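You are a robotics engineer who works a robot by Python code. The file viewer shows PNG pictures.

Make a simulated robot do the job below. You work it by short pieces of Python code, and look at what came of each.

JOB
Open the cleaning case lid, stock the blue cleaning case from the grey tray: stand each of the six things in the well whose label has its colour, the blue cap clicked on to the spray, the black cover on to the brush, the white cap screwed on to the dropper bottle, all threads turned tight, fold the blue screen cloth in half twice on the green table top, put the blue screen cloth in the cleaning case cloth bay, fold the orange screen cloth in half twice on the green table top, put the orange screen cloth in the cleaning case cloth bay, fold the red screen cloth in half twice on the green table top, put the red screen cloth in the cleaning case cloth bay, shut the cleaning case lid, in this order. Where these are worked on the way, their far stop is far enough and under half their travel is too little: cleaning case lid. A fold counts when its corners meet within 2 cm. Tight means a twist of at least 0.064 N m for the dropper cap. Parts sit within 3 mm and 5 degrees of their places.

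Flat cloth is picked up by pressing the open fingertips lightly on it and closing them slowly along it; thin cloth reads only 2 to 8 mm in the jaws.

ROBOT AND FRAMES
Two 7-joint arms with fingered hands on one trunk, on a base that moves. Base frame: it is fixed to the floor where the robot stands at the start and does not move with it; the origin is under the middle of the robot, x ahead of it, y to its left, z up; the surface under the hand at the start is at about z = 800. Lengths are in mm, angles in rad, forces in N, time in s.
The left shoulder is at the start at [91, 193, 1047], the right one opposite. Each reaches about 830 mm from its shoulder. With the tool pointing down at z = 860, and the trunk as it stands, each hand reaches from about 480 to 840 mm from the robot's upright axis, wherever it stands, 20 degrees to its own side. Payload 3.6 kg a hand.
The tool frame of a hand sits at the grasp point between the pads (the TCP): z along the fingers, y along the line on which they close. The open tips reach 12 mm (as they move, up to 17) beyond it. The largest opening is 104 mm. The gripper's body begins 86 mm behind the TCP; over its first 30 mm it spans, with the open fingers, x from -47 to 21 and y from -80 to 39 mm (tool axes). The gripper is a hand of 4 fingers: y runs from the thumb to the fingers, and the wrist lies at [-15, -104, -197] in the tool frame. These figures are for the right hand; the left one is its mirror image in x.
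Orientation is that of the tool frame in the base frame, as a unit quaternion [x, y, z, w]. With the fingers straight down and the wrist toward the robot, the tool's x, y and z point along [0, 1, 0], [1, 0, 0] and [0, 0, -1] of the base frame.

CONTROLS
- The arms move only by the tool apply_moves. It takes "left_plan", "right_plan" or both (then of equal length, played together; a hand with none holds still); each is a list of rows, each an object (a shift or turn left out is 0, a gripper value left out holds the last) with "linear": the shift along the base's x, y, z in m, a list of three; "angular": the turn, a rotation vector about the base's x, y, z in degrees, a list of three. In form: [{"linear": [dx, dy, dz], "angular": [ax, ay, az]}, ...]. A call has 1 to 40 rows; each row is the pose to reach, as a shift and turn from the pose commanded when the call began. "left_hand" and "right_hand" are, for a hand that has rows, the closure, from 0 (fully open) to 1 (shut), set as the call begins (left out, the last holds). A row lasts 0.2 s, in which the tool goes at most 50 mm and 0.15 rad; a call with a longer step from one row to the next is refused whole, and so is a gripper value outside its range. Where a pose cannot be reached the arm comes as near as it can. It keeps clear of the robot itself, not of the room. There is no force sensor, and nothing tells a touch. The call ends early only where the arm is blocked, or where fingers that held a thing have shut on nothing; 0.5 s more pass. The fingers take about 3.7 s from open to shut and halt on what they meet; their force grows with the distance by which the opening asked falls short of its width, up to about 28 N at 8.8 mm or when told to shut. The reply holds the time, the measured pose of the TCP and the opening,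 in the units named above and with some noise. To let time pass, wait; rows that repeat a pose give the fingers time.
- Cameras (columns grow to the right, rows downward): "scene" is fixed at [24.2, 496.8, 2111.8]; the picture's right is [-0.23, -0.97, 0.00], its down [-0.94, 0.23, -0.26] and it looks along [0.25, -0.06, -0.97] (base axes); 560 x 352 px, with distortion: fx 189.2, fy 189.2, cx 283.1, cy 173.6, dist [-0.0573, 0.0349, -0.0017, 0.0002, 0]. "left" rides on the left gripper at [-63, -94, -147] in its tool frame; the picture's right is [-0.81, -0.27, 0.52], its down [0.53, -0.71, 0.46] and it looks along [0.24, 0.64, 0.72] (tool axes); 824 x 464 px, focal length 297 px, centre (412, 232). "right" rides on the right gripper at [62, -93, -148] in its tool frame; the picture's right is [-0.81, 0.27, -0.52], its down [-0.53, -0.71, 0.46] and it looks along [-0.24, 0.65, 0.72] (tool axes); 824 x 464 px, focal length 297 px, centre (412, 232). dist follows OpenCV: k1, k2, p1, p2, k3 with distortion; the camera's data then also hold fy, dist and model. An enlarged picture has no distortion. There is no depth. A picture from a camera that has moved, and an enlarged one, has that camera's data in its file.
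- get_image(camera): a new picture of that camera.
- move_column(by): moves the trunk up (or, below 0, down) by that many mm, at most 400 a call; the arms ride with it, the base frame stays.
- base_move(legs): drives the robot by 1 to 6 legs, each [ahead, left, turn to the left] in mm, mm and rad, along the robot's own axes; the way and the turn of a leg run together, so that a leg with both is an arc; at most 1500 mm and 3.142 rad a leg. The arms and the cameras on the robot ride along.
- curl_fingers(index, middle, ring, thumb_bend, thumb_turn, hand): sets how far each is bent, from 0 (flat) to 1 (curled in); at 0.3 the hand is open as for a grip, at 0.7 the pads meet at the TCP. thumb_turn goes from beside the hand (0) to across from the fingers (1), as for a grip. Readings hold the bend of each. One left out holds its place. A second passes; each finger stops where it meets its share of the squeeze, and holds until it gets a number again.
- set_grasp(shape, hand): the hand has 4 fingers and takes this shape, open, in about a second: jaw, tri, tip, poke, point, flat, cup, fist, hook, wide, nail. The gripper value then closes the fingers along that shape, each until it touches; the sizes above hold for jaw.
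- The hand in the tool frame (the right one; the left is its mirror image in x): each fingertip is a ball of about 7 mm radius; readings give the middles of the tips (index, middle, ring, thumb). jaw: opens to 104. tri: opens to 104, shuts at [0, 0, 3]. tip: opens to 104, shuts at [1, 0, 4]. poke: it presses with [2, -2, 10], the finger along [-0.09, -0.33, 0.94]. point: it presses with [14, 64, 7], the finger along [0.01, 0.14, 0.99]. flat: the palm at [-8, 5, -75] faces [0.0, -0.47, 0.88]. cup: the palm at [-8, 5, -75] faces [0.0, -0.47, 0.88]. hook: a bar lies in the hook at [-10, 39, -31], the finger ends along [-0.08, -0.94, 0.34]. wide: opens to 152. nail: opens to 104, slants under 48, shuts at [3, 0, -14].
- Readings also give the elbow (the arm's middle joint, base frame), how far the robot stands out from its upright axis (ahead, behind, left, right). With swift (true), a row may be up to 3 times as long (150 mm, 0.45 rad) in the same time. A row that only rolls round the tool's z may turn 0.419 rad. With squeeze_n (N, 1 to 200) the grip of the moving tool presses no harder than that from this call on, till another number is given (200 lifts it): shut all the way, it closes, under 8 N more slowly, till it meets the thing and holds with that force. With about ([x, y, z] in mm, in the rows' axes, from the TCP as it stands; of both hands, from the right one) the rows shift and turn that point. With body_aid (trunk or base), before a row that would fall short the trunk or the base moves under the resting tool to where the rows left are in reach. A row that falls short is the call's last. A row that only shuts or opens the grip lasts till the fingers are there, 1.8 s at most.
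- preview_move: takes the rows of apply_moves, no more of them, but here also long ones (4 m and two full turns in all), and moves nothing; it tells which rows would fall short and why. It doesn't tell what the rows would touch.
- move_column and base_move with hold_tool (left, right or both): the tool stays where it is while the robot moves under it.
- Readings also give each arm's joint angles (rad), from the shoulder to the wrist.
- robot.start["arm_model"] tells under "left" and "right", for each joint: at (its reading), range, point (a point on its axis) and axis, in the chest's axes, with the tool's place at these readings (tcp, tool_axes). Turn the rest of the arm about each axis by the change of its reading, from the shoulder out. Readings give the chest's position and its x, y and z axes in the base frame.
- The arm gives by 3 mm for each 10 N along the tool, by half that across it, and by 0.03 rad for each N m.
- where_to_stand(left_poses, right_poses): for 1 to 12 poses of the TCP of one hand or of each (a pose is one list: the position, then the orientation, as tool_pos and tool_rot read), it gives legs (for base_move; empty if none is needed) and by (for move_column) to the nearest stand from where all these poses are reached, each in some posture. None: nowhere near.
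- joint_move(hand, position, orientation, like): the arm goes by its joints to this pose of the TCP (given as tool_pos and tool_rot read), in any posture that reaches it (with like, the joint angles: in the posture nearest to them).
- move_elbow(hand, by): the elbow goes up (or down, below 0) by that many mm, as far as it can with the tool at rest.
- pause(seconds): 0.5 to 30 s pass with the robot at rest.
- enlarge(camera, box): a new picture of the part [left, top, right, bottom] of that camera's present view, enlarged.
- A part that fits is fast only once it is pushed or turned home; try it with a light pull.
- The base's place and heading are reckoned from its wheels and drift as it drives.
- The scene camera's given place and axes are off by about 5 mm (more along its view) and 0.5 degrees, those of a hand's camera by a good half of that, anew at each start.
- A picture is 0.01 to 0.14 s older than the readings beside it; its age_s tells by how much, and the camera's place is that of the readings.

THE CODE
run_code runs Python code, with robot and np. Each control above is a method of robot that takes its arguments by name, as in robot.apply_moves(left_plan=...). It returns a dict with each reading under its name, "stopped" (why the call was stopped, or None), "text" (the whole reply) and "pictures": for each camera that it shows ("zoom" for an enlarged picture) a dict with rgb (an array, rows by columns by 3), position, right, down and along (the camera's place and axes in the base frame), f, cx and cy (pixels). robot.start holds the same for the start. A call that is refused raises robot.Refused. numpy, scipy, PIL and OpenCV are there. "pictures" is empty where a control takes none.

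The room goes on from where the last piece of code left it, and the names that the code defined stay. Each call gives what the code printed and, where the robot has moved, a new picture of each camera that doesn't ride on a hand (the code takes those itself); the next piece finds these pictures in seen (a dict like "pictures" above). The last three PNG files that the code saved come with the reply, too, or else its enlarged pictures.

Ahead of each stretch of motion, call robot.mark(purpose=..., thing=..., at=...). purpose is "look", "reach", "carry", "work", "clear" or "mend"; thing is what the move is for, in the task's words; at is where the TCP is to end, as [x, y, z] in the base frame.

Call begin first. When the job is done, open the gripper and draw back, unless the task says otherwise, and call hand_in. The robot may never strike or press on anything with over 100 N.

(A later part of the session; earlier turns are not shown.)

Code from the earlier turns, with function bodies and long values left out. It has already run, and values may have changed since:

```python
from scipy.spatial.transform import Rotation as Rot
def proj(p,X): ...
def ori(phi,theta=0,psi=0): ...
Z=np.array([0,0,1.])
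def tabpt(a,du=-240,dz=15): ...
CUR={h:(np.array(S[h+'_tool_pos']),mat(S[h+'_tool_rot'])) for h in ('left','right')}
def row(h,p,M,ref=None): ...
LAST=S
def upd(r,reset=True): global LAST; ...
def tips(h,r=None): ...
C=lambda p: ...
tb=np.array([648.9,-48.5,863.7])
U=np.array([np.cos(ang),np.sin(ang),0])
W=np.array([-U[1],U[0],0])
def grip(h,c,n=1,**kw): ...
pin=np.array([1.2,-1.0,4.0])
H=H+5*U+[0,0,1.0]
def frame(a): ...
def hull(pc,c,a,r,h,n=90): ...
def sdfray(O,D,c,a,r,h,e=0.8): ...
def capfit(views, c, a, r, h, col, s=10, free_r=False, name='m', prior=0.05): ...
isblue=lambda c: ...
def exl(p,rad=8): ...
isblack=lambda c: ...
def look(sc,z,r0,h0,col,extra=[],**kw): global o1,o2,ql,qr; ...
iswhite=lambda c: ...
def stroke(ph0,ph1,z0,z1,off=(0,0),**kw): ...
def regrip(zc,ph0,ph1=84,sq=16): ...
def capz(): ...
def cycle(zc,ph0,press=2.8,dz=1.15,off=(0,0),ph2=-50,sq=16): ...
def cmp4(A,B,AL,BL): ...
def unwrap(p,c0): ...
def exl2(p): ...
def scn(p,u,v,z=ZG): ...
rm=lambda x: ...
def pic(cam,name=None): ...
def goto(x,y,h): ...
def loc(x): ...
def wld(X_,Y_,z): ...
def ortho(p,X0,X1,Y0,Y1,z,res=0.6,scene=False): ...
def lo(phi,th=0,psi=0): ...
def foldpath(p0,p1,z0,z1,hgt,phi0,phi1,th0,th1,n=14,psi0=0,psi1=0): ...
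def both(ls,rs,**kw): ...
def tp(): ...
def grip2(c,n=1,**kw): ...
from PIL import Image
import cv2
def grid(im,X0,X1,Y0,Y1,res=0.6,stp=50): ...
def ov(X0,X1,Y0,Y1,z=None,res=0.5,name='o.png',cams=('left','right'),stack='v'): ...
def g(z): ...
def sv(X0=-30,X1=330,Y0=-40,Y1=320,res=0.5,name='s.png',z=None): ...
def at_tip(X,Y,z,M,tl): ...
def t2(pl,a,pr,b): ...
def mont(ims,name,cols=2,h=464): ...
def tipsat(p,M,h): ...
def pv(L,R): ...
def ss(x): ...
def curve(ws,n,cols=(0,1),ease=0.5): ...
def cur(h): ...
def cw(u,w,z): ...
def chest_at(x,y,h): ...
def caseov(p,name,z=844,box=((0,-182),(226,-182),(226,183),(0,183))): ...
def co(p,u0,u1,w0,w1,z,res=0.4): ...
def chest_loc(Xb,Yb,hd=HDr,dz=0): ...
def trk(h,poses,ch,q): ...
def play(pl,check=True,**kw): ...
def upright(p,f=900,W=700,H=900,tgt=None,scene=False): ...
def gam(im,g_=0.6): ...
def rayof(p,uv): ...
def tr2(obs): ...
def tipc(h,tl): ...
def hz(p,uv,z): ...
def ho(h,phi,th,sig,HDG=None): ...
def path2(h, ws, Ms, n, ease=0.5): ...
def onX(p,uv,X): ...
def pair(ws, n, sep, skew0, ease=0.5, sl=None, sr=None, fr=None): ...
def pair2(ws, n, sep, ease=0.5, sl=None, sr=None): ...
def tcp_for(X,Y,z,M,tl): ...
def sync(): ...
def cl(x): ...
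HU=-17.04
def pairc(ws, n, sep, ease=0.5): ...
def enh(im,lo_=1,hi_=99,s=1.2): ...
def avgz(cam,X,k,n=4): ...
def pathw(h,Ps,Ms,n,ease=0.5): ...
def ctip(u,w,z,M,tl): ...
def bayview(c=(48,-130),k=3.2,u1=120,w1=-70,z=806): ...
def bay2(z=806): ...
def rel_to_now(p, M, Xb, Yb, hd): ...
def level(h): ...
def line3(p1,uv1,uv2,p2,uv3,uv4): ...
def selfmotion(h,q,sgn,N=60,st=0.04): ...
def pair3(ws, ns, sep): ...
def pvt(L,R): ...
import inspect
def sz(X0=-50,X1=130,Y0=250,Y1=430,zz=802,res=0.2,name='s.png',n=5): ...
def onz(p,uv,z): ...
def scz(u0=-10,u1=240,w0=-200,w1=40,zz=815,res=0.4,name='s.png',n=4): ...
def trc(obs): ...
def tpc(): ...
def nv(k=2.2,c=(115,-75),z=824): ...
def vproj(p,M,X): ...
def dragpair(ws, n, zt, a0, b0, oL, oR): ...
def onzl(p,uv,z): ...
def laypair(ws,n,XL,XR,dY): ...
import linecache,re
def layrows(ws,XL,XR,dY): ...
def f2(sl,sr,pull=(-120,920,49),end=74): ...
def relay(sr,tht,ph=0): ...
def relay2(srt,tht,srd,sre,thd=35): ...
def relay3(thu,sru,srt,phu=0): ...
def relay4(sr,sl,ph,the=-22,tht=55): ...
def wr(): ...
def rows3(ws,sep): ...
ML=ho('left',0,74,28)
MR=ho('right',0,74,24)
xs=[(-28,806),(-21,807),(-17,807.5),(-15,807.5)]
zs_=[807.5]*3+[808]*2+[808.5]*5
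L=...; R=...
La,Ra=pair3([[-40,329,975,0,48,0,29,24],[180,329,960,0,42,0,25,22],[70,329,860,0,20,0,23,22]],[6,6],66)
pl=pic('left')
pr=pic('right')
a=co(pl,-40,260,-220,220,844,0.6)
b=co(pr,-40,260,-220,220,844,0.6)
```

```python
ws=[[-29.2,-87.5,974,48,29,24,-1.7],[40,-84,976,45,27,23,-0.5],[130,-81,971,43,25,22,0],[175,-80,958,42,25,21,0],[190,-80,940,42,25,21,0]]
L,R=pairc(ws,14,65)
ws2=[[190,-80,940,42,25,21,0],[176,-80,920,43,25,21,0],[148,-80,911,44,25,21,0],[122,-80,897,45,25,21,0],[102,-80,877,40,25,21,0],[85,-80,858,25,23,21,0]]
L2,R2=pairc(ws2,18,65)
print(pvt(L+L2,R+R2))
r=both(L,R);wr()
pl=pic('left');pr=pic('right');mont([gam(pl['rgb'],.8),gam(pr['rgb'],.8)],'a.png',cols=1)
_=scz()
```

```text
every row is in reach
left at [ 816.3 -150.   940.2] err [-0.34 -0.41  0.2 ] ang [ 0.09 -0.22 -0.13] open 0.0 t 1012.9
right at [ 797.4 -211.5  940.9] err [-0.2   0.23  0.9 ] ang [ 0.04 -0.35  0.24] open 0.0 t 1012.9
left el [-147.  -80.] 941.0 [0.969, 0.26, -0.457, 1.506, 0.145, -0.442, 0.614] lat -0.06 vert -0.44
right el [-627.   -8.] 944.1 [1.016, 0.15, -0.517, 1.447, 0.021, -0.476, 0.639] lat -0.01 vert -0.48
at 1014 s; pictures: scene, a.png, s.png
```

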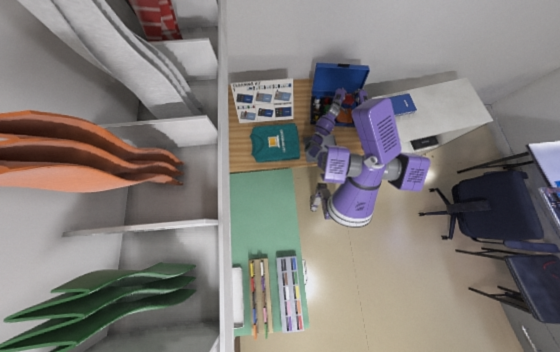

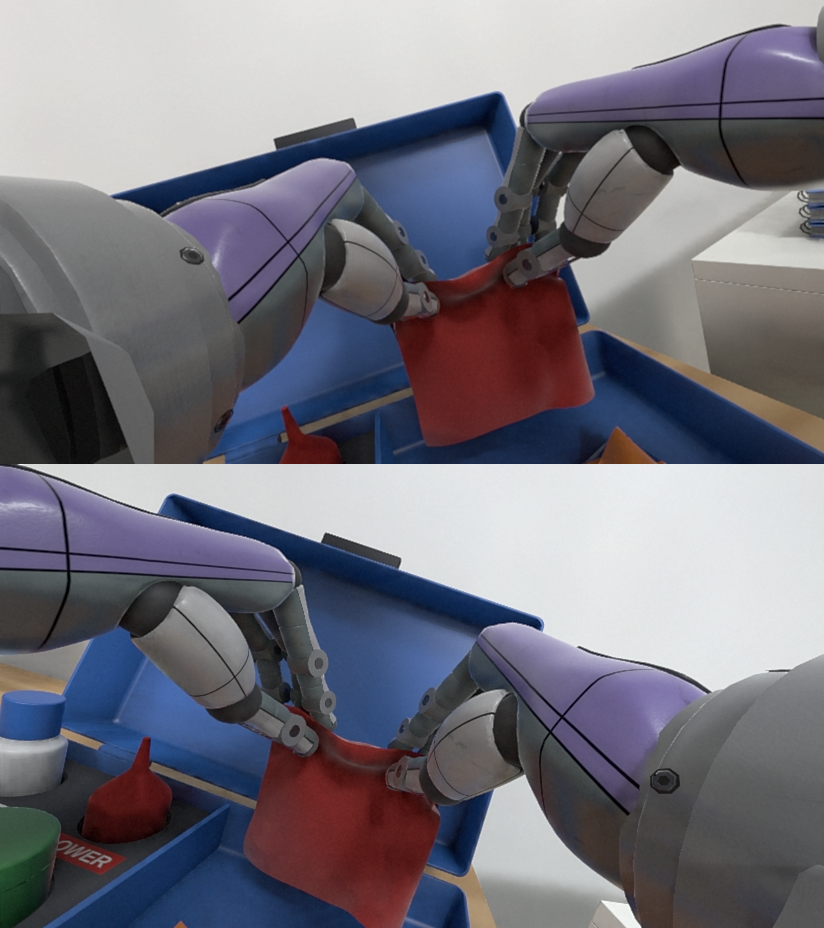

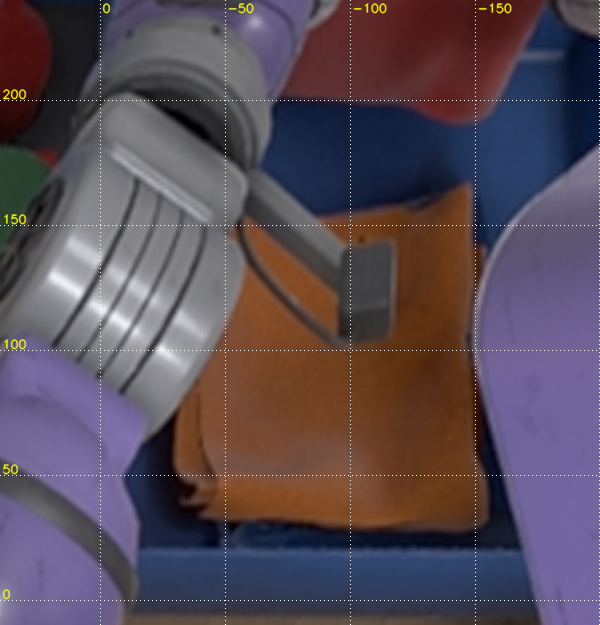

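```python
print(trc([(C(pl),(427,445)),(C(pr),(246,396))]))
r=both(L2,R2)
a=avgz('left',cw(100,-85,830),1.8,2);b=avgz('right',cw(100,-85,830),1.8,2)
mont([gam(a['rgb'],.6),gam(b['rgb'],.6)],'a.png',cols=1)
_=scz(zz=825)
```

```text
(array([215.1, -24.1, 813.6]), array([0.1, 0.1]))
left at [ 715.5 -118.8  858.1] err [-0.75  0.02  0.1 ] ang [ 0.05 -0.02 -0.  ] open 0.0 t 1017.7
right at [ 697. -181.  858.] err [-0.21 -0.03  0.  ] ang [ 0.07 -0.03  0.  ] open 0.0 t 1017.7
at 1018 s; pictures: scene, a.png, s.png
```

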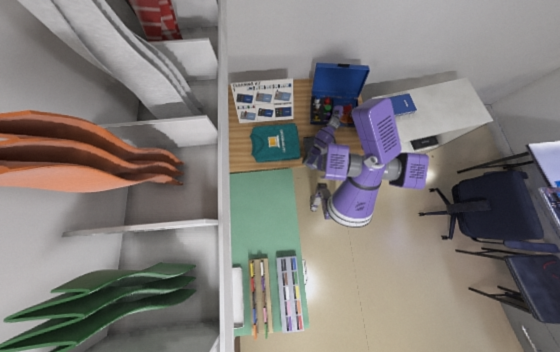

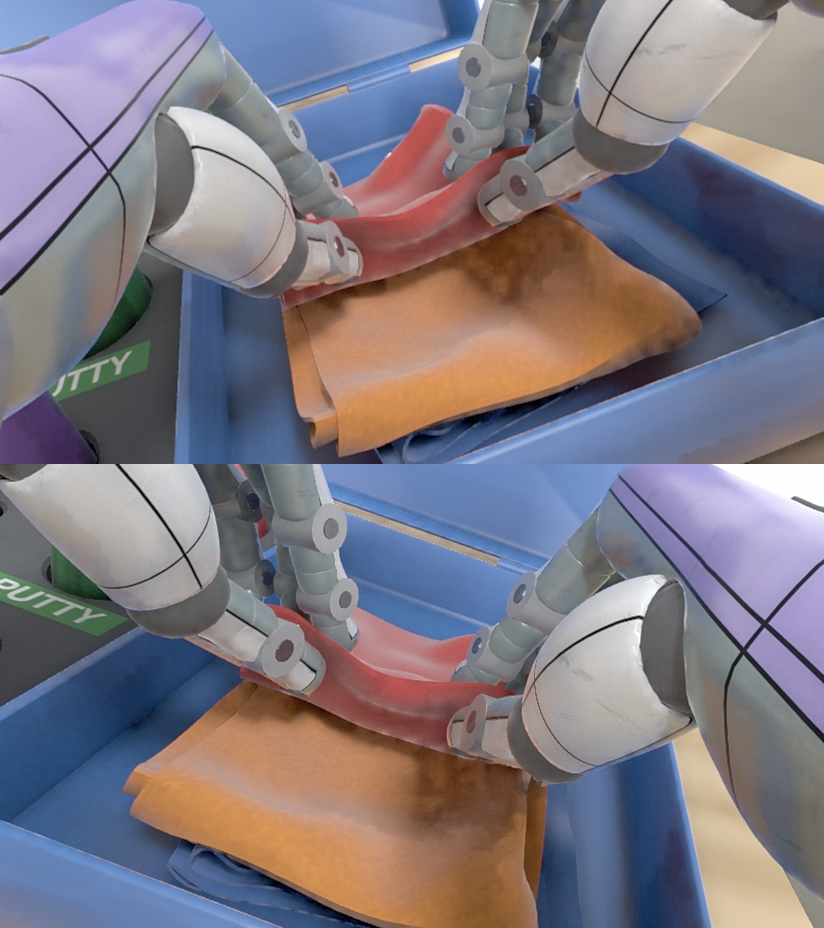

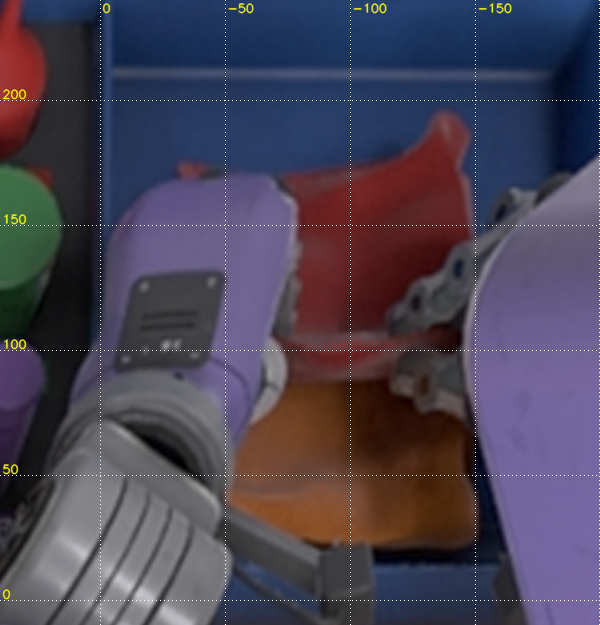

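```python
robot.mark(purpose='clear',thing='red screen cloth',at=[float(v) for v in cw(125,-140,905)])
ws4=[[85,-80,858,25,23,21,0],[80,-80,858,23,23,21,0],[75,-80,859.5,21,23,21,0]]
L4,R4=pairc(ws4,6,65)
r=both(L4,R4,left_hand=0.7,right_hand=0.7)
Mv=ho('left',-54,30,15,HU)
Lp=pathw('left',[CUR['left'][0]+[0,0,28]-U*3,cw(125,-22,920),cw(178,17,930)],[ho('left',0,18,23,HU),ho('left',-22,22,20,HU),Mv],13)
Rp=pathw('right',[CUR['right'][0]+[0,0,28]-U*3,cw(110,-150,908)],[ho('right',0,18,21,HU),ho('right',4,16,18,HU)],13)
print(pvt(Lp,Rp))
r=both(Lp,Rp)
a=avgz('left',cw(105,-28,828),2.6,4);Image.fromarray(gam(a['rgb'],.6)).save('a.png')
a2=avgz('left',cw(155,-28,826),6,6);b=avgz('right',cw(110,-85,830),1.7,3)
mont([gam(a2['rgb'],.55),gam(b['rgb'],.6)],'b.png',cols=1)
Image.fromarray(gam(co(b,10,220,-190,10,830,0.3),.7)).save('o.png')
```

```text
left at [ 705.9 -116.   860.2] err [-0.79 -0.11  0.7 ] ang [ 0.28 -0.15  0.06] open 31.7 t 1019.4
right at [ 687.  -177.9  859.8] err [-0.65  0.14  0.3 ] ang [ 0.23 -0.16 -0.04] open 31.5 t 1019.4
every row is in reach
left at [823.6 -84.5 930.1] err [-0.47 -0.1   0.1 ] ang [-0.28  0.13 -0.19] open 31.7 t 1022.4
right at [ 709.7 -223.9  909. ] err [-0.42  0.25  1.  ] ang [ 0.4  -0.17 -0.26] open 31.5 t 1022.4
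at 1022 s; pictures: scene, a.png, b.png, o.png
```

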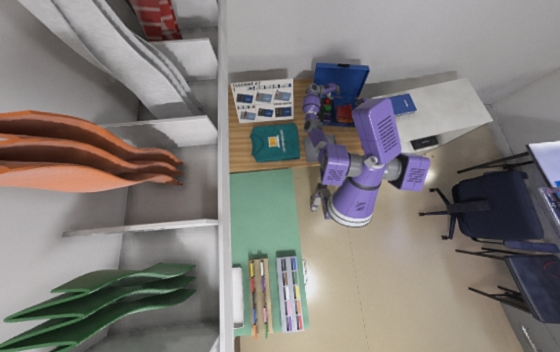

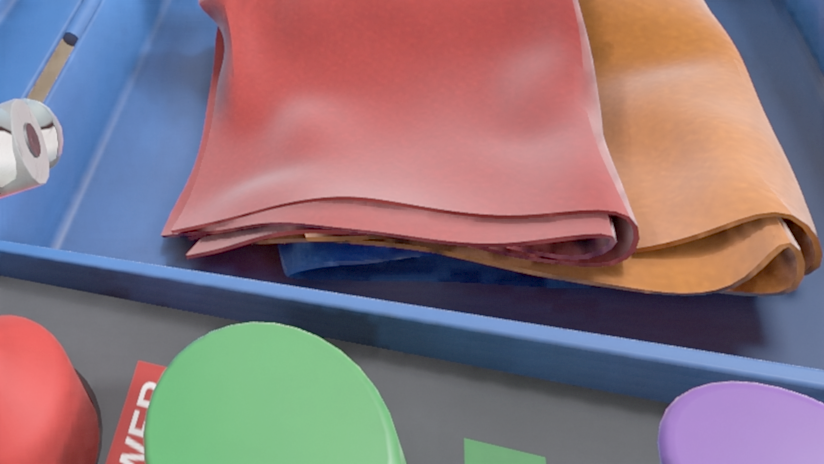

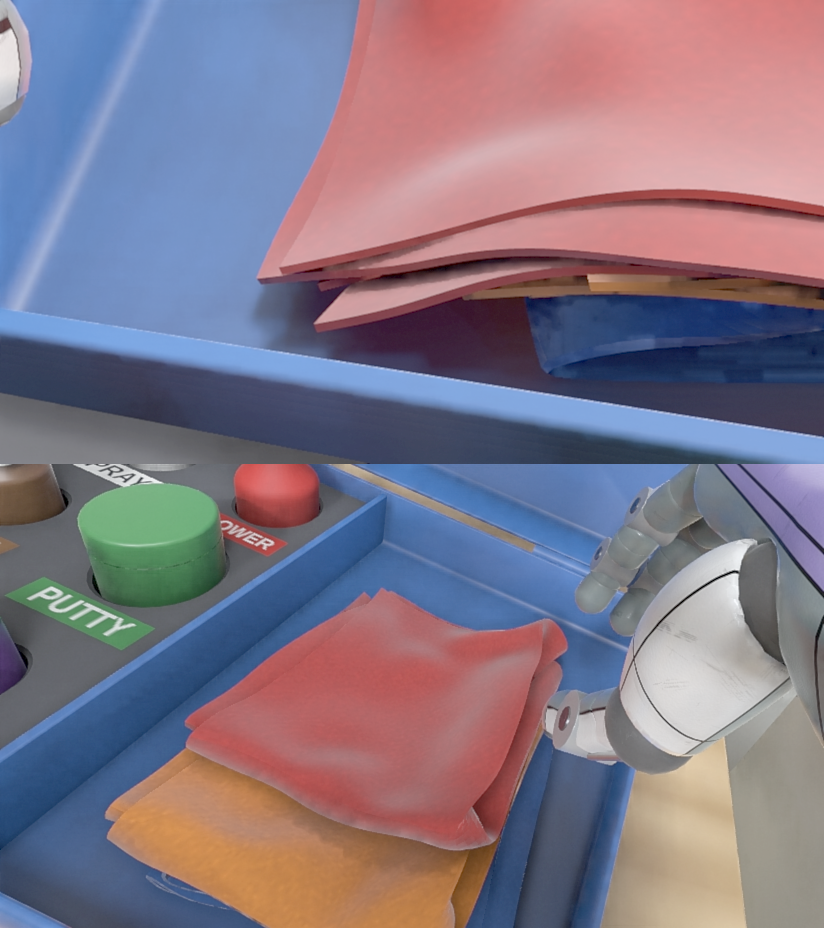

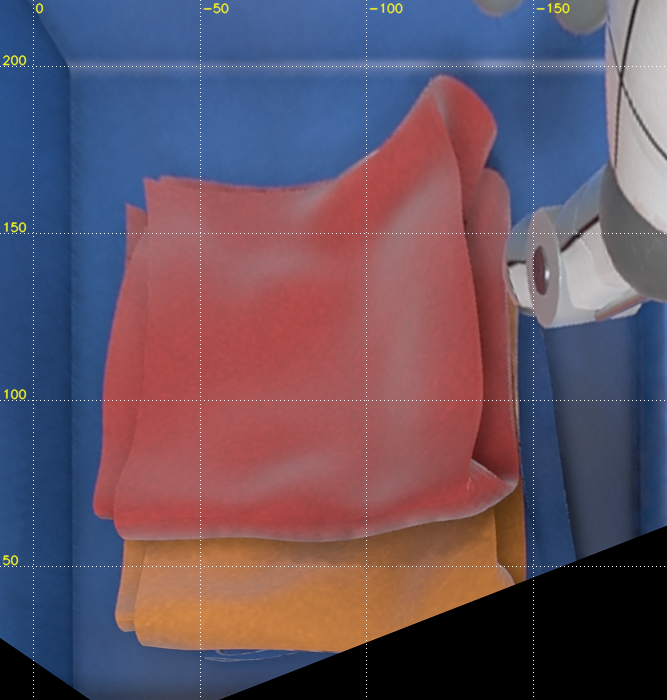

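```python
b6=avgz('right',cw(168,-32,822),6,5);Image.fromarray(gam(b6['rgb'],.6)).save('a.png')
P4=trc([(C(a2),(280,269)),(C(b),(377,593-464))]);P3=trc([(C(a2),(258,279)),(C(b),(384,588-464))]);P1=trc([(C(a2),(314,326)),(C(b),(364,594-464))])
print(P4,P3,P1)
for z in (818,820,822): print('L2',onz(a2,(318,284),z))
print('orange',onz(a2,(468,298),821),onz(a2,(589,283),824),onz(a2,(528,297),820))
```

```text
(array([175.8, -26.3, 816.5]), array([1.8, 1.8])) (array([180.9, -26.3, 814.9]), array([0.4, 0.4])) (array([171.1, -20.3, 814.5]), array([0.3, 0.3]))
L2 [170.9 -24.7 818. ]
L2 [169.8 -23.1 820. ]
L2 [168.8 -21.5 822. ]
orange [148.9 -23.3 821. ] [133.2 -25.6 824. ] [141.7 -25.4 820. ]
at 1022 s; pictures: a.png
```

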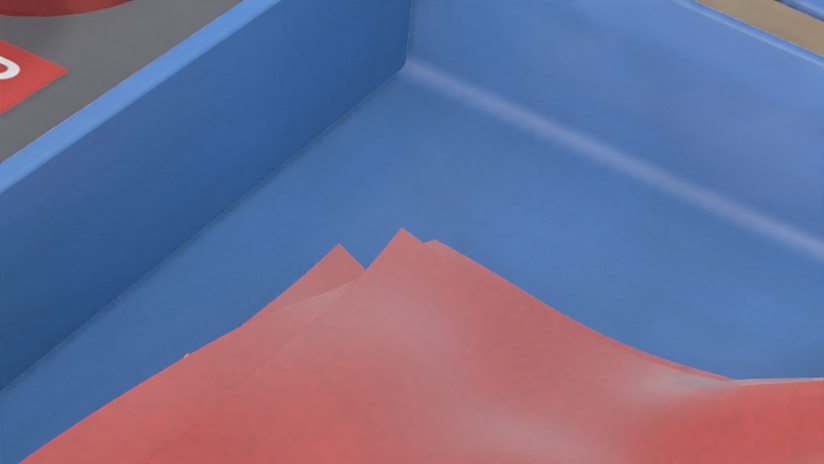

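```python
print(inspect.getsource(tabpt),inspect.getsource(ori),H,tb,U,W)
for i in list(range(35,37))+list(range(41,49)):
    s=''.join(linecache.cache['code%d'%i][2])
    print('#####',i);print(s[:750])
for n in ('qpre','qm','G','Mp','du','dz','dw','pin'): print(n,globals().get(n))
wr()
```

```text
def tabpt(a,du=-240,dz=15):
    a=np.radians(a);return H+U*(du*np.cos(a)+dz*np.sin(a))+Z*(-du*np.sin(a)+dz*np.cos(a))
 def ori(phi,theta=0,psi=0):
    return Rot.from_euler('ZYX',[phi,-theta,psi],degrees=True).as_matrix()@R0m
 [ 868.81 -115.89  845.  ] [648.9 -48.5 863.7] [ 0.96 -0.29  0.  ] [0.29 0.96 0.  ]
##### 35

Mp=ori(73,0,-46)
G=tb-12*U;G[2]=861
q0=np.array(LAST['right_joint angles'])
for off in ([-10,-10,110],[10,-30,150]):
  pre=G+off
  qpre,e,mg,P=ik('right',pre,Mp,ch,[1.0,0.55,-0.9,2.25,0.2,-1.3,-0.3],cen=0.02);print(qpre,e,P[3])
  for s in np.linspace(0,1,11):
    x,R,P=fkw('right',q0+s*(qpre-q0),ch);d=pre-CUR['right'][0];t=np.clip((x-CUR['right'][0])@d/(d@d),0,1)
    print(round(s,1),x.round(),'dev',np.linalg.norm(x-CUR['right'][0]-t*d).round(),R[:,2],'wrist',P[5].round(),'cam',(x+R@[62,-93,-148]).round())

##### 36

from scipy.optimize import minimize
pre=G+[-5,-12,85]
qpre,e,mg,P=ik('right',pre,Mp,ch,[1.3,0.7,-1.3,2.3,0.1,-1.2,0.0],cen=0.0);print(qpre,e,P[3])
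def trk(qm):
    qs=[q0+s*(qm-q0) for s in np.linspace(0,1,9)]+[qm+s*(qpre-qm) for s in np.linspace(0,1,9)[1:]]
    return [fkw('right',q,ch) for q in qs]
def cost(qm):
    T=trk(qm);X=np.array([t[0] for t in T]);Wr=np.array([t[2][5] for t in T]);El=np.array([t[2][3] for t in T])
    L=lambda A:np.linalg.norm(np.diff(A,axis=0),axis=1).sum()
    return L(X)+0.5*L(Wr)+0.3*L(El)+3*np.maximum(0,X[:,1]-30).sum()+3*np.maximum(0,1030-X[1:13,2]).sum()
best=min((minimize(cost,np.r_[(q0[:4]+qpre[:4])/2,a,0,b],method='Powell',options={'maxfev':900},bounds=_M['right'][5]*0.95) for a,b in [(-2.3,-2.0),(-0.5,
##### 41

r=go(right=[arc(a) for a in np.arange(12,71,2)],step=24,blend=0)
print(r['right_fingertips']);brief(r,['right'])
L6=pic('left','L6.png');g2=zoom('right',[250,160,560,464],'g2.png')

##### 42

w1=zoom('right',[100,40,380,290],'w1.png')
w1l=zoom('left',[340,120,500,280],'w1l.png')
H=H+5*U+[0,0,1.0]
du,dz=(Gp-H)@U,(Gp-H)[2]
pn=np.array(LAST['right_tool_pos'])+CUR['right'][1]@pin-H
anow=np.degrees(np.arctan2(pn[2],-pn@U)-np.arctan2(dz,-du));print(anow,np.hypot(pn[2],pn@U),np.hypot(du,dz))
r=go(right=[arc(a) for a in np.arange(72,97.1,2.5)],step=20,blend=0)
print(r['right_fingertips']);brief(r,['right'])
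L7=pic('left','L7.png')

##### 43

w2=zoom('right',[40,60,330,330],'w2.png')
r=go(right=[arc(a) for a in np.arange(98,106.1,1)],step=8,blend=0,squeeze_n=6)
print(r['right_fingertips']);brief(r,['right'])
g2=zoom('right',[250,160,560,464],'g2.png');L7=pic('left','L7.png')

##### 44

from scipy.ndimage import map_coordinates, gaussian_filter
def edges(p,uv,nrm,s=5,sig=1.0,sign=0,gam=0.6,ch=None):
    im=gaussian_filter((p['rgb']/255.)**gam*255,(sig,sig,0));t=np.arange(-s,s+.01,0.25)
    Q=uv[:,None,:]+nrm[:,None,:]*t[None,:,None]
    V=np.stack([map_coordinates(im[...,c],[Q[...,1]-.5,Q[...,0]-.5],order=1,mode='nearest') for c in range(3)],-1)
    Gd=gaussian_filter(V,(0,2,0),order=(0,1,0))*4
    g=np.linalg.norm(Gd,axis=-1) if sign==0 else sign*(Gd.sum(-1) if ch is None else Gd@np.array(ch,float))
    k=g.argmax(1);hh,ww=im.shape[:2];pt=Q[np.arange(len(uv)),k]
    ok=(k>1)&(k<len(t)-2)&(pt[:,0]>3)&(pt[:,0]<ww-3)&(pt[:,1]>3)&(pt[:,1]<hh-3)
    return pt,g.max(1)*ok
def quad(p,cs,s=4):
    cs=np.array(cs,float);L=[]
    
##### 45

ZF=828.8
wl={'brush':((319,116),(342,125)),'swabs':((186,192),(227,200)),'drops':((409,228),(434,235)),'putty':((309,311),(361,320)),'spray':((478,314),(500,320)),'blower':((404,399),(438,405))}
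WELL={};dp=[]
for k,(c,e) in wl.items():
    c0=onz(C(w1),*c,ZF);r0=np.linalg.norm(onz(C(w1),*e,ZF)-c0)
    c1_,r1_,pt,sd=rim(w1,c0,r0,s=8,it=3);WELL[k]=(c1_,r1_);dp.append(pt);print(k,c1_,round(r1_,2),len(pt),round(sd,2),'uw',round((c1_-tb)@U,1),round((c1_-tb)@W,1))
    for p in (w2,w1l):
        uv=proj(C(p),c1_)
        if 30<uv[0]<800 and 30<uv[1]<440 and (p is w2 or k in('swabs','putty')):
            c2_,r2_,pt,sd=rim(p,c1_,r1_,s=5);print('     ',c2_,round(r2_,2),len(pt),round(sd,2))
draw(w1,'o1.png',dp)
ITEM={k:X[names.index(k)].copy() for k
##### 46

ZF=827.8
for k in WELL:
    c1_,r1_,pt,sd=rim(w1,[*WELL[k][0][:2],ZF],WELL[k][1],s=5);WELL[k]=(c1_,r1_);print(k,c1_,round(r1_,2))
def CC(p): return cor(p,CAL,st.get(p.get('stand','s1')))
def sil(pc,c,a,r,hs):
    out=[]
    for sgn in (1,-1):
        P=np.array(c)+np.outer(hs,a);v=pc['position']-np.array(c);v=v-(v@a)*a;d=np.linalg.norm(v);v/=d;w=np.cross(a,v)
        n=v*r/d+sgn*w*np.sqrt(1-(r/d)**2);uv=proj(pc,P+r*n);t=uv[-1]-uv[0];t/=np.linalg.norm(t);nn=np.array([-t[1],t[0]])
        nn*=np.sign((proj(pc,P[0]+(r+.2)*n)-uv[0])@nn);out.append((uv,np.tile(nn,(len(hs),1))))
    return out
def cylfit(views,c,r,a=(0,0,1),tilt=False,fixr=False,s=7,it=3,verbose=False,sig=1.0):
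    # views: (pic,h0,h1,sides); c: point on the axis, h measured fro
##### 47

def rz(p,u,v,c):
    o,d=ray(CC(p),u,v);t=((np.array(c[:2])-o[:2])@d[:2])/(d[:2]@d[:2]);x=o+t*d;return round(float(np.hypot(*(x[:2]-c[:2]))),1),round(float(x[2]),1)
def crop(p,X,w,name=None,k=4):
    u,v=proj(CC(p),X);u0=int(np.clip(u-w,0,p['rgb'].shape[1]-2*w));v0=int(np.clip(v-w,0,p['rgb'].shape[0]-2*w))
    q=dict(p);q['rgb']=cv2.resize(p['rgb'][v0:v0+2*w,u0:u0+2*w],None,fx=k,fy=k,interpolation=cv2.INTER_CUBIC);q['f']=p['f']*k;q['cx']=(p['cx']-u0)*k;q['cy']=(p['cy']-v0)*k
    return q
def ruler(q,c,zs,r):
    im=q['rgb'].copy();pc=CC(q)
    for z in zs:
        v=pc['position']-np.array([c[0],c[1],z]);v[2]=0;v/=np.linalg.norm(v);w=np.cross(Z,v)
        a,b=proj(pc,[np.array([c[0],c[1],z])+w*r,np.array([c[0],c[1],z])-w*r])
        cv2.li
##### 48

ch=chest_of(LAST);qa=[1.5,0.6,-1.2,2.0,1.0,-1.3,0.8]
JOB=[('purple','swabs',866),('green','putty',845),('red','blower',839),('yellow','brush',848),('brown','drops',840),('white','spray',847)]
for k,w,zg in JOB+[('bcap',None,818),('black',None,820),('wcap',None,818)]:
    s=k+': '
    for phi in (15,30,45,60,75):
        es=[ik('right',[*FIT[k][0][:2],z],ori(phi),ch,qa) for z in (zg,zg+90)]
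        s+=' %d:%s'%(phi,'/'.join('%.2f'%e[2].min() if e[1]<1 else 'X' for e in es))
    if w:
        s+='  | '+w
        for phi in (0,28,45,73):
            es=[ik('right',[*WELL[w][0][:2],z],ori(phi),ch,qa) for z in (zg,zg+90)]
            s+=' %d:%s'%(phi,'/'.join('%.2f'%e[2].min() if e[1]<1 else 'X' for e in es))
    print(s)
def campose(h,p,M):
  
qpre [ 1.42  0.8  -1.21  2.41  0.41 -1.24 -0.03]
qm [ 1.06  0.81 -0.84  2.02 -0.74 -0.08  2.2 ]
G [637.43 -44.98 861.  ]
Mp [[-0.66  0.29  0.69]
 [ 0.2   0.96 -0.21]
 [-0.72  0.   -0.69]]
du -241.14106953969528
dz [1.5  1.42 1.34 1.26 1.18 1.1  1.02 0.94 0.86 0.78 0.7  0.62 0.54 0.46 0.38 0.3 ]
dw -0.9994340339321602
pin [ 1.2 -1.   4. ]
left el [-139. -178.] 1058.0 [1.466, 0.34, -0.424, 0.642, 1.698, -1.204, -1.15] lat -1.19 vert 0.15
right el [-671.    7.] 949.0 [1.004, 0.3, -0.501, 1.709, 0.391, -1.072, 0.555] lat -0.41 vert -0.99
at 1022 s; pictures: none, as the robot has not moved
```

```python
du,dz_,dw=-241.1,15.4,-1.0
offU,offW,offZ=2.0,-5.75,0.0
def arc(a,ps0=-60):
    psi=np.interp(a,[0,30,105],[-46,-44,ps0]);M=ori(73,0,psi)
    return tabpt(a,du,dz_)+(dw+offW)*W+offU*U+offZ*Z-M@pin,M
MLp=ho('left',-25,52,10,HU)
for ps0 in (-50,-56,-62,-68):
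    pT,MT=arc(105,ps0);pre=pT-85*MT[:,2]
    Rp=pathw('right',[cw(130,-110,1000),pre],[ori(35,10,-35),MT],14)
    Lp=pathw('left',[cw(110,110,975),cw(-45,250,970)],[ho('left',-42,36,12,HU),MLp],14)
    R2=[(pT,MT)]+[arc(a,ps0) for a in (95,85,70,55,40,25,12,0)]
    t=robot.preview_move(left_plan=[row('left',*x) for x in Lp+[Lp[-1]]*len(R2)],right_plan=[row('right',*x) for x in Rp+R2])['text'].split('\n')[0]
    print(ps0,cl(pT).round(),t[:200])
```

```text
-50 [ 307.   -6. 1077.] right hand would fall short: row 15 (row 15: the arm is stretched; short by 51.0 mm and 0.0 rad; another posture of the arm reaches the last pose; with body_aid the robot looks for a place from which 
-56 [ 307.   -6. 1077.] right hand would fall short: row 15 (row 15: the arm is stretched; short by 27.0 mm and 0.0 rad; another posture of the arm reaches the last pose; with body_aid the robot looks for a place from which 
-62 [ 306.   -6. 1077.] right hand would fall short: row 15 (row 15: the arm is stretched; short by 11.0 mm and 0.0 rad; another posture of the arm reaches the last pose; with body_aid the robot looks for a place from which 
-68 [ 306.   -6. 1077.] every row is in reach
at 1022 s; pictures: scene
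```

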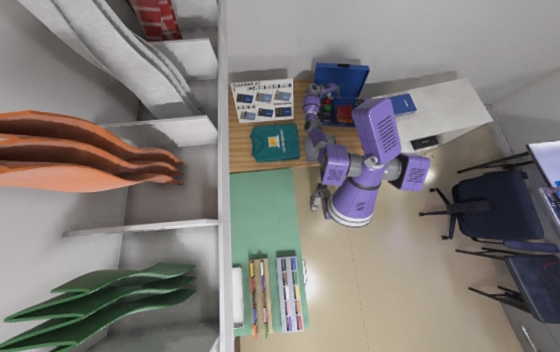

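```python
def ride(p,M,x,y,h):
    x0,y0,h0=LAST['robot x, y, heading'];Rz=Rot.from_euler('z',h0-h).as_matrix()
    return np.array([x0,y0,0])+Rz@(p-np.array([x,y,0])),Rz@M
st_=(175,-4,0.0)
pR,MRt=ride(cw(160,-15,1075),ori(66,0,-44),*st_);pL,MLt=ride(cw(-50,275,975),ho('left',-22,52,10,HU),*st_)
print(cl(pR),cl(pL))
Rp=pathw('right',[cw(112,-175,975),pR],[ori(5,10,-28),MRt],12)
Lp=pathw('left',[cw(110,60,965),pL],[ho('left',-48,38,12,HU),MLt],12)
print(pvt(Lp,Rp))
robot.mark(purpose='reach',thing='cleaning case lid',at=[float(v) for v in arc(105,-46)[0]])
r=both(Lp,Rp,left_hand=0.5,right_hand=0.3);wr()
SYNCREF={h:pic(h) for h in ('left','right')}
r=goto(*st_);sync();print(cl(CUR['left'][0]),cl(CUR['right'][0]))
pl=pic('left');pr=pic('right');mont([pl['rgb'],pr['rgb']],'a.png',cols=1)
Image.fromarray(gam(co(pl,-40,260,-220,220,844,0.5),.8)).save('o.png')
```

```text
[ 112.47 -210.58 1075.  ] [  8.8  132.13 975.  ]
every row is in reach
left at [695.6  75.6 975.3] err [-0.43  0.34  0.3 ] ang [-0.   -0.21 -0.31] open 50.7 t 1025.9
right at [ 694.4 -282.9 1075.1] err [-0.33 -0.11  0.1 ] ang [0.16 0.01 0.12] open 73.1 t 1025.9
left el [ 8. 43.] 952.0 [0.431, 0.672, 0.187, 1.812, 1.998, -0.853, -1.08] lat -0.78 vert 0.35
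right el [-758.  -47.] 1081.0 [1.524, 0.581, -0.778, 1.861, 0.754, -1.309, -0.489] lat -0.90 vert -0.95
base [176.5, -2.1, -0.006] None [220.0, -2.7, 1202.1] [0.8989, -0.0074, -0.4382] t 1027.5
left moved since [-0.  -0.  -0.2]
right moved since [-0.1  0.  -0.2]
[-48.43 273.37 974.94] [ 159.64  -17.87 1075.14]
at 1028 s; pictures: scene, a.png, o.png
```

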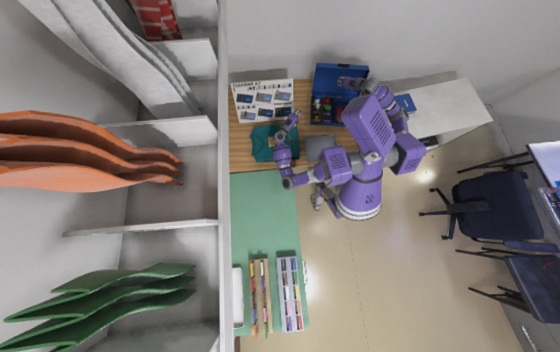

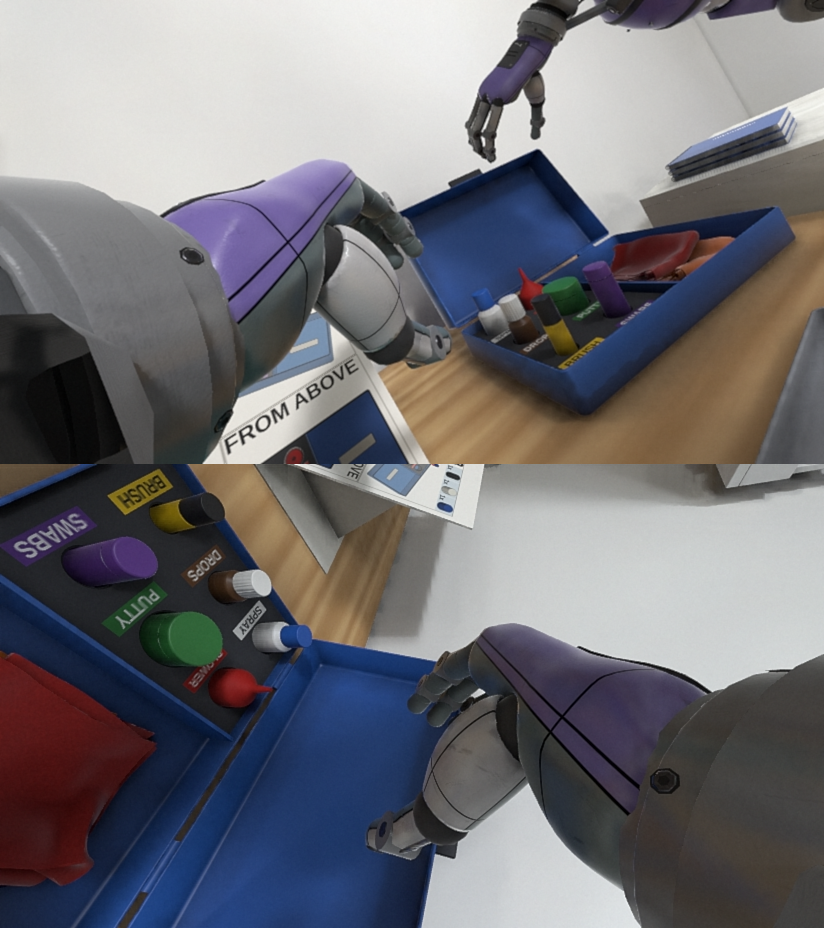

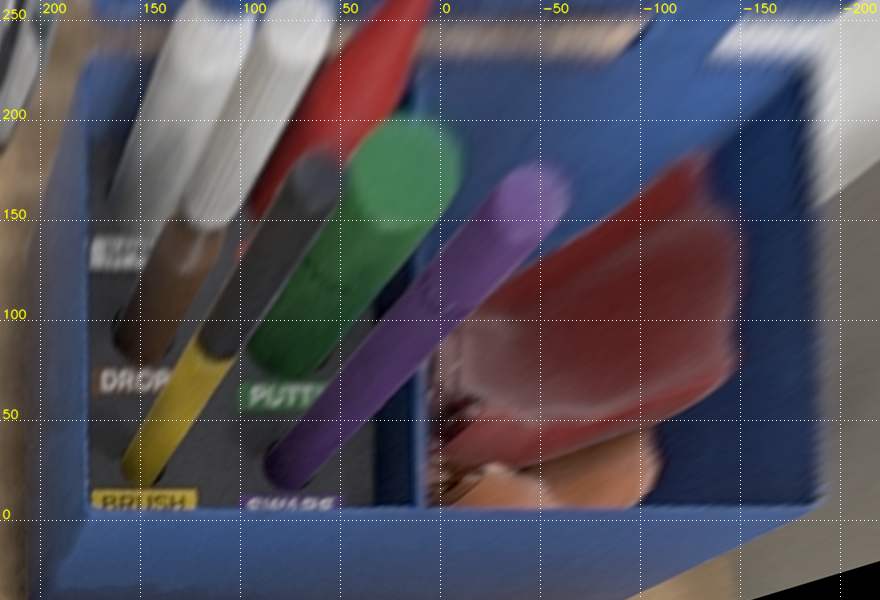

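```python
r=upd(robot.set_grasp(shape='tip',hand='right'),False);print(r['right_fingertips'],r['right_opening'])
tabc=tabpt(105,du,dz_)+offW*W+offU*U
a=avgz('left',tabc,6,4);b=avgz('right',tabc-30*W,4,4)
pts=[tabc+s*38.2*W for s in (1,-1)]
ims=[]
for p in (a,b):
    im=gam(p['rgb'],.7).copy()
    for X in pts:
        u,v=proj(C(p),X);cv2.circle(im,(int(u),int(v)),4,(255,255,0),1)
    ims.append(im)
mont(ims,'a.png',cols=1)
pr=avgz('right',cw(130,0,844),1.0,2)
Image.fromarray(gam(co(pr,-20,260,-210,210,844,0.45),.7)).save('o.png')
```

```text
[[0.4, 56.9, 2.6], [-9.5, -4.1, -42.9], [-25.6, -7.1, -53.5], [-0.1, -58.6, 2.0]] 97.0
at 1032 s; pictures: scene, a.png, o.png
```

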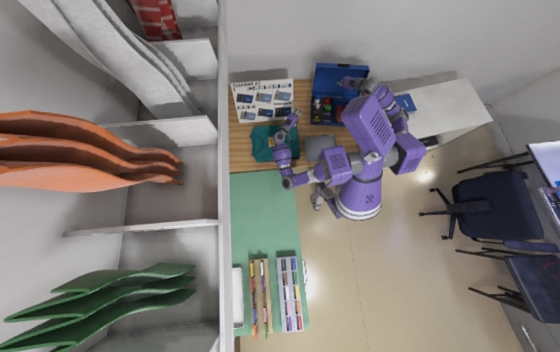

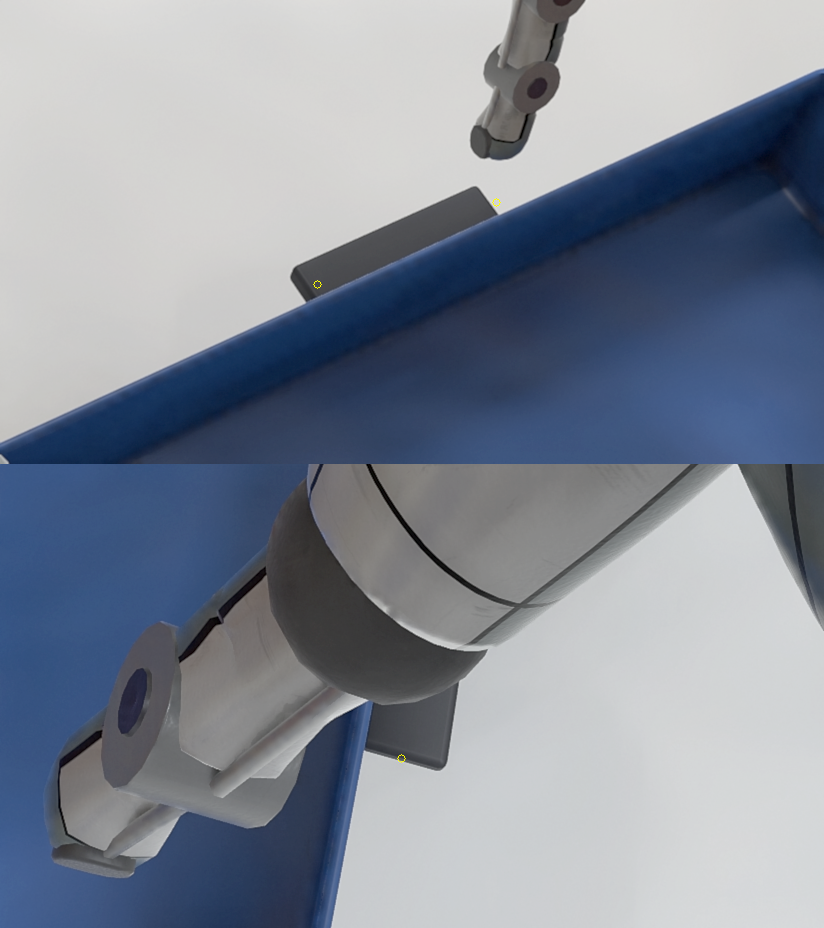

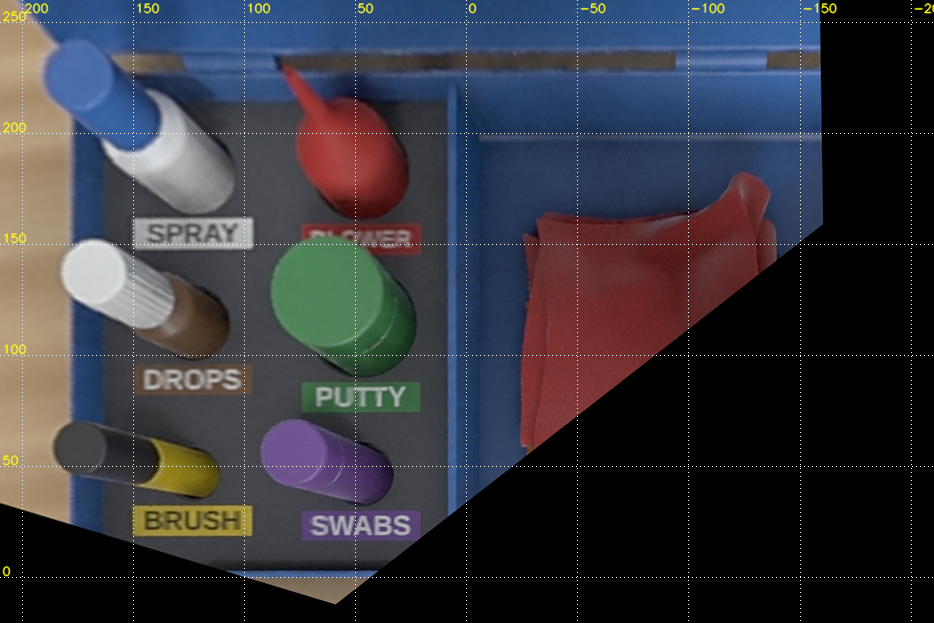

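```python
c1=trc([(C(a),(476,187)),(C(b),(443,304))]);print(c1,cl(pts[1]),cl(pts[0]))
# pixel offsets of the end's middle against the reckoned point
print('right cam',proj(C(b),pts[1]),'left cam',proj(C(a),pts[0]),proj(C(a),pts[1]))
o,d=rayof(C(a),(293,272))
uu=c1[0][0];t=(uu-cl(o)[0])/(d@U);print('left top corner at same u',cl(o+t*d))
print(np.degrees(np.arctan2(c1[0][2]-845,232-c1[0][0])),np.hypot(c1[0][2]-845,232-c1[0][0]))
print(np.degrees(np.arctan2(cl(pts[1])[2]-845,232-cl(pts[1])[0])))
```

```text
(array([ 314.7,  -43.1, 1082.8]), array([0.1, 0.1])) [ 309.28  -43.95 1073.9 ] [ 309.28   32.45 1073.9 ]
right cam [401.13 294.64] left cam [317.33 284.07] [496.2  202.48]
left top corner at same u [ 314.7    35.76 1081.91]
109.1762044482801 251.7699942407752
108.6547406341931
at 1032 s; pictures: none, as the robot has not moved
```

```python
offW=-4.2
def arc(a):
    M=ori(73,0,np.interp(a,[0,12,106],[-46,-41,-41]))
    return tabpt(a,du,dz_)+(dw+offW)*W+offU*U+offZ*Z-M@pin,M
pT,MT=arc(106.2)
Rp=pathw('right',[pT-62*MT[:,2],pT-25*MT[:,2],pT],[MT,MT,MT],12)
print(robot.preview_move(right_plan=[row('right',*x) for x in Rp+[arc(a) for a in range(100,-1,-10)]])['text'][:150])
for p,M in Rp: print(cl(p).round(),end=' ')
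robot.mark(purpose='reach',thing='cleaning case lid',at=[float(v) for v in pT])
r=play({'right':Rp})
T_=tips('right');print([cl(t).round(1) for t in T_[[0,3]]])
a=avgz('left',tabc,6,3);b=avgz('right',tabc,2.5,3);mont([gam(a['rgb'],.7),gam(b['rgb'],.7)],'a.png',cols=1)
```

```text
every row is in reach
right fingertips at the last pose, as now bent (base frame): [[655.0, 4.0, 862.0], [610.0, -44.0, 904.0], [614.0, -50.0, 921.0],
[ 170.  -16. 1085.] [ 183.  -15. 1096.] [ 197.  -13. 1106.] [ 213.  -11. 1114.] [ 230.   -9. 1119.] [ 246.   -7. 1122.] [ 261.   -5. 1123.] [ 275.   -4. 1122.] [ 287.   -4. 1108.] [ 297.   -4. 1094.] [ 306.   -4. 1084.] [ 312.   -4. 1076.] right at [ 946.2 -143.6 1076.3] err [-0.1   0.43  0.26] ang [-0.16 -0.06 -0.  ] open 96.2 t 1037.2
[array([ 315.1,   51.7, 1073. ]), array([ 313.5,  -62.4, 1075. ])]
at 1039 s; pictures: scene, a.png
```

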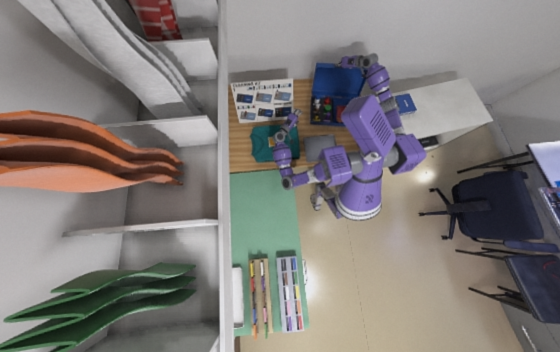

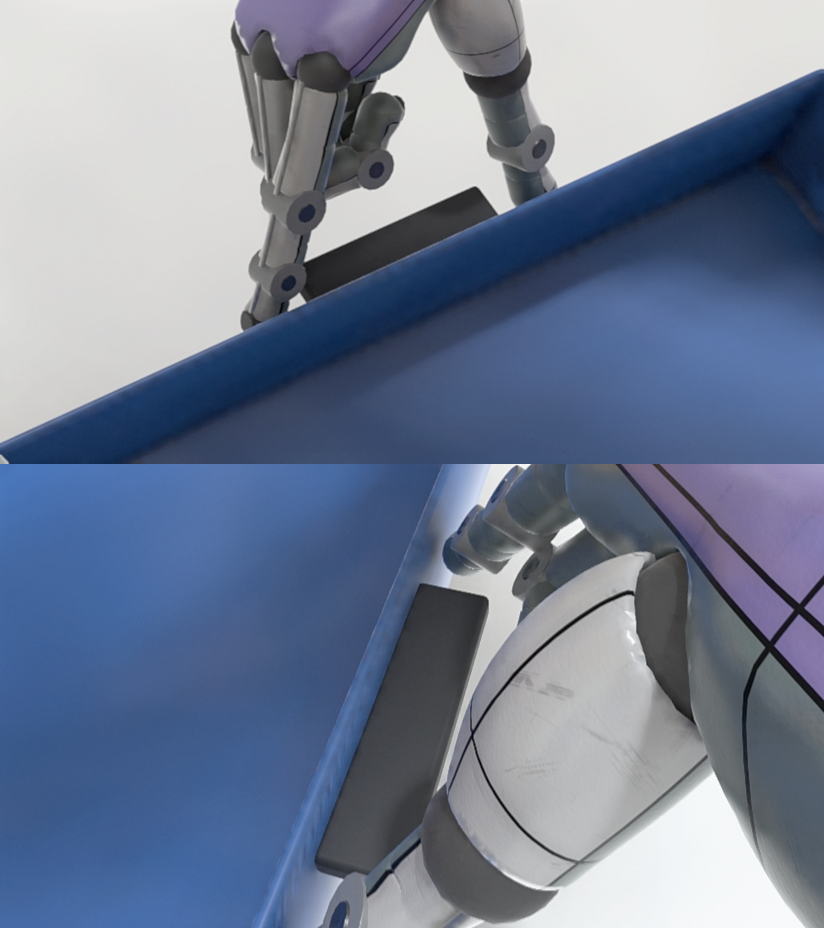

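```python
def onw(p,uv,w):
    o,d=rayof(C(p),uv);t=(w-cl(o)[1])/(d@W);return cl(o+t*d).round(1)
for w in (33,35): print(onw(b,(421,120),w),onw(b,(487,133),w))
for w in (-42,-44): print(onw(b,(315,396),w))
print(cl(b['position']),[proj(C(b),t) for t in T_[[0,3]]])
```

```text
[ 305.8   33.  1066.5] [ 310.2   33.  1084.4]
[ 308.    35.  1065.2] [ 312.5   35.  1083.4]
[ 311.8  -42.  1063.3]
[ 306.   -44.  1066.6]
[ 167.95  -96.53 1146.2 ] [array([468.09,  95.48]), array([330.98, 514.11])]
at 1039 s; pictures: none, as the robot has not moved
```

```python
robot.mark(purpose='work',thing='shut the cleaning case lid',at=[float(v) for v in arc(0)[0]])
r=grip('right',1.0,2,squeeze_n=20)
print([cl(t).round(1) for t in tips('right')[[0,3]]])
if 70<r['right_opening']<82:
    n=24;s=np.linspace(0,1,n+1)[1:];s=0.4*s+0.6*ss(s)
    r=play({'right':[arc(106.2-(106.2-8)*k) for k in s]});print(r['right_fingertips'])
    a=avgz('left',cw(90,0,860),2.0,3);b=pic('right');mont([gam(a['rgb'],.7),gam(b['rgb'],.7)],'a.png',cols=1)
```

```text
right open 93.1 tips [[0.4, 44.1, 6.0], [-9.3, -3.8, -53.4], [-25.1, -5.4, -61.7], [0.2, -46.7, 5.0]] pos [946.3, -143.7, 1075.9] t 1040.8 
[array([ 315.9,   40.2, 1071. ]), array([ 315.3,  -50.6, 1072.1])]
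at 1041 s; pictures: scene
```

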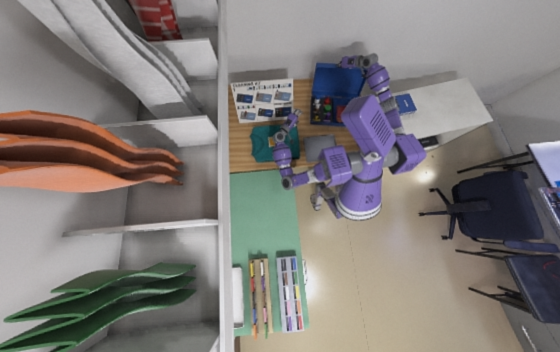

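```python
a=avgz('left',tabc,6,2);b=avgz('right',tabc,2.2,2);mont([gam(a['rgb'],.7),gam(b['rgb'],.7)],'a.png',cols=1)
r=robot.get_image(camera='right');print(r['text'][:50]);print(LAST['right_bend'],LAST['right_opening'])
```

```text
taken
[0.39, 0.98, 1.0, 0.34, 0.99] 93.1
at 1041 s; pictures: a.png
```

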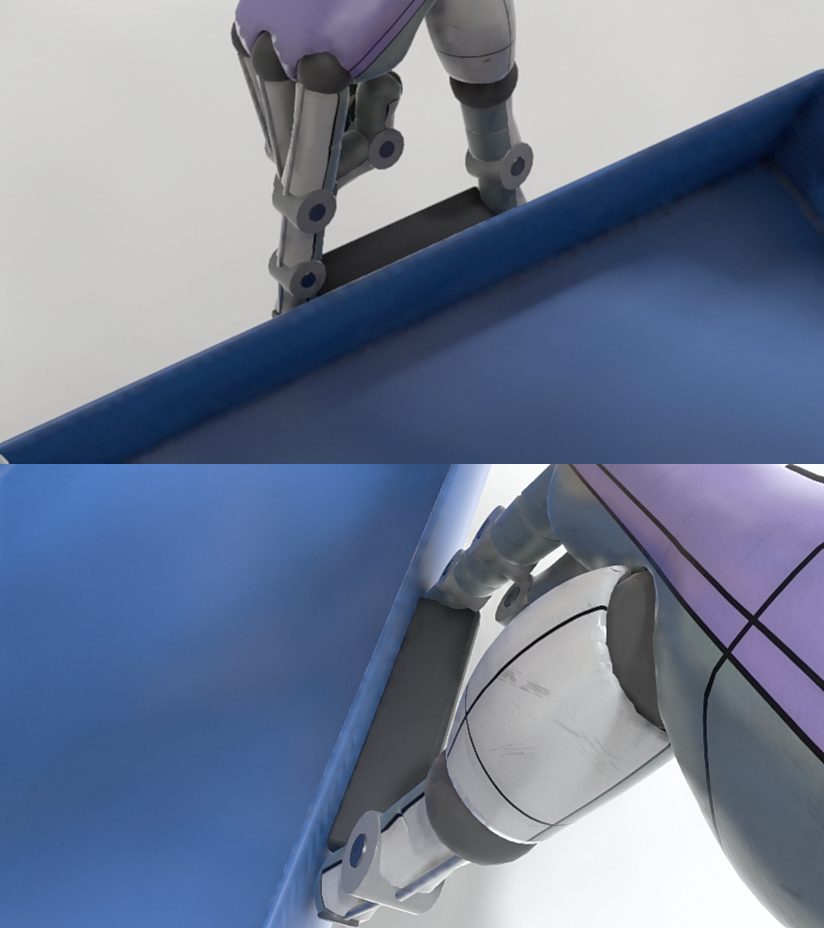

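```python
pin0=pin.copy();pin=np.array([0.3,-1.3,5.0])
Gp=CUR['right'][0]+CUR['right'][1]@pin-(H+offU*U)
rr=np.hypot(Gp@U,Gp[2]);ang=np.degrees(np.arctan2(Gp[2],-(Gp@U)));print(rr,ang,Gp@W)
def arc2(a,dr=0):
    # a: lid angle; the pinch point keeps its radius
    t=np.radians(a+ang-106.2);M=ori(73,0,np.interp(a,[0,12,106],[-46,-41,-41]))
    return H+offU*U+(rr+dr)*(-U*np.cos(t)+Z*np.sin(t))+(Gp@W)*W-M@pin,M
r=play({'right':[arc2(a,0.5) for a in (105.5,104,102,100)]});print(r['right_fingertips'],r['right_opening'])
a=avgz('left',tabc,6,2);b=avgz('right',tabc-25*U,2.2,2);mont([gam(a['rgb'],.7),gam(b['rgb'],.7)],'a.png',cols=1)
```

```text
241.89397663167654 110.16548212797007 -5.4991197435502635
right at [ 923.4 -136.7 1083.2] err [ 0.9   0.04 -1.  ] ang [-0.14 -0.17 -0.1 ] open 93.1 t 1042.1
[[0.4, 44.1, 6.0], [-9.2, -1.5, -58.6], [-25.4, -3.9, -65.6], [0.9, -45.9, 4.8]] 93.1
at 1042 s; pictures: scene, a.png
```

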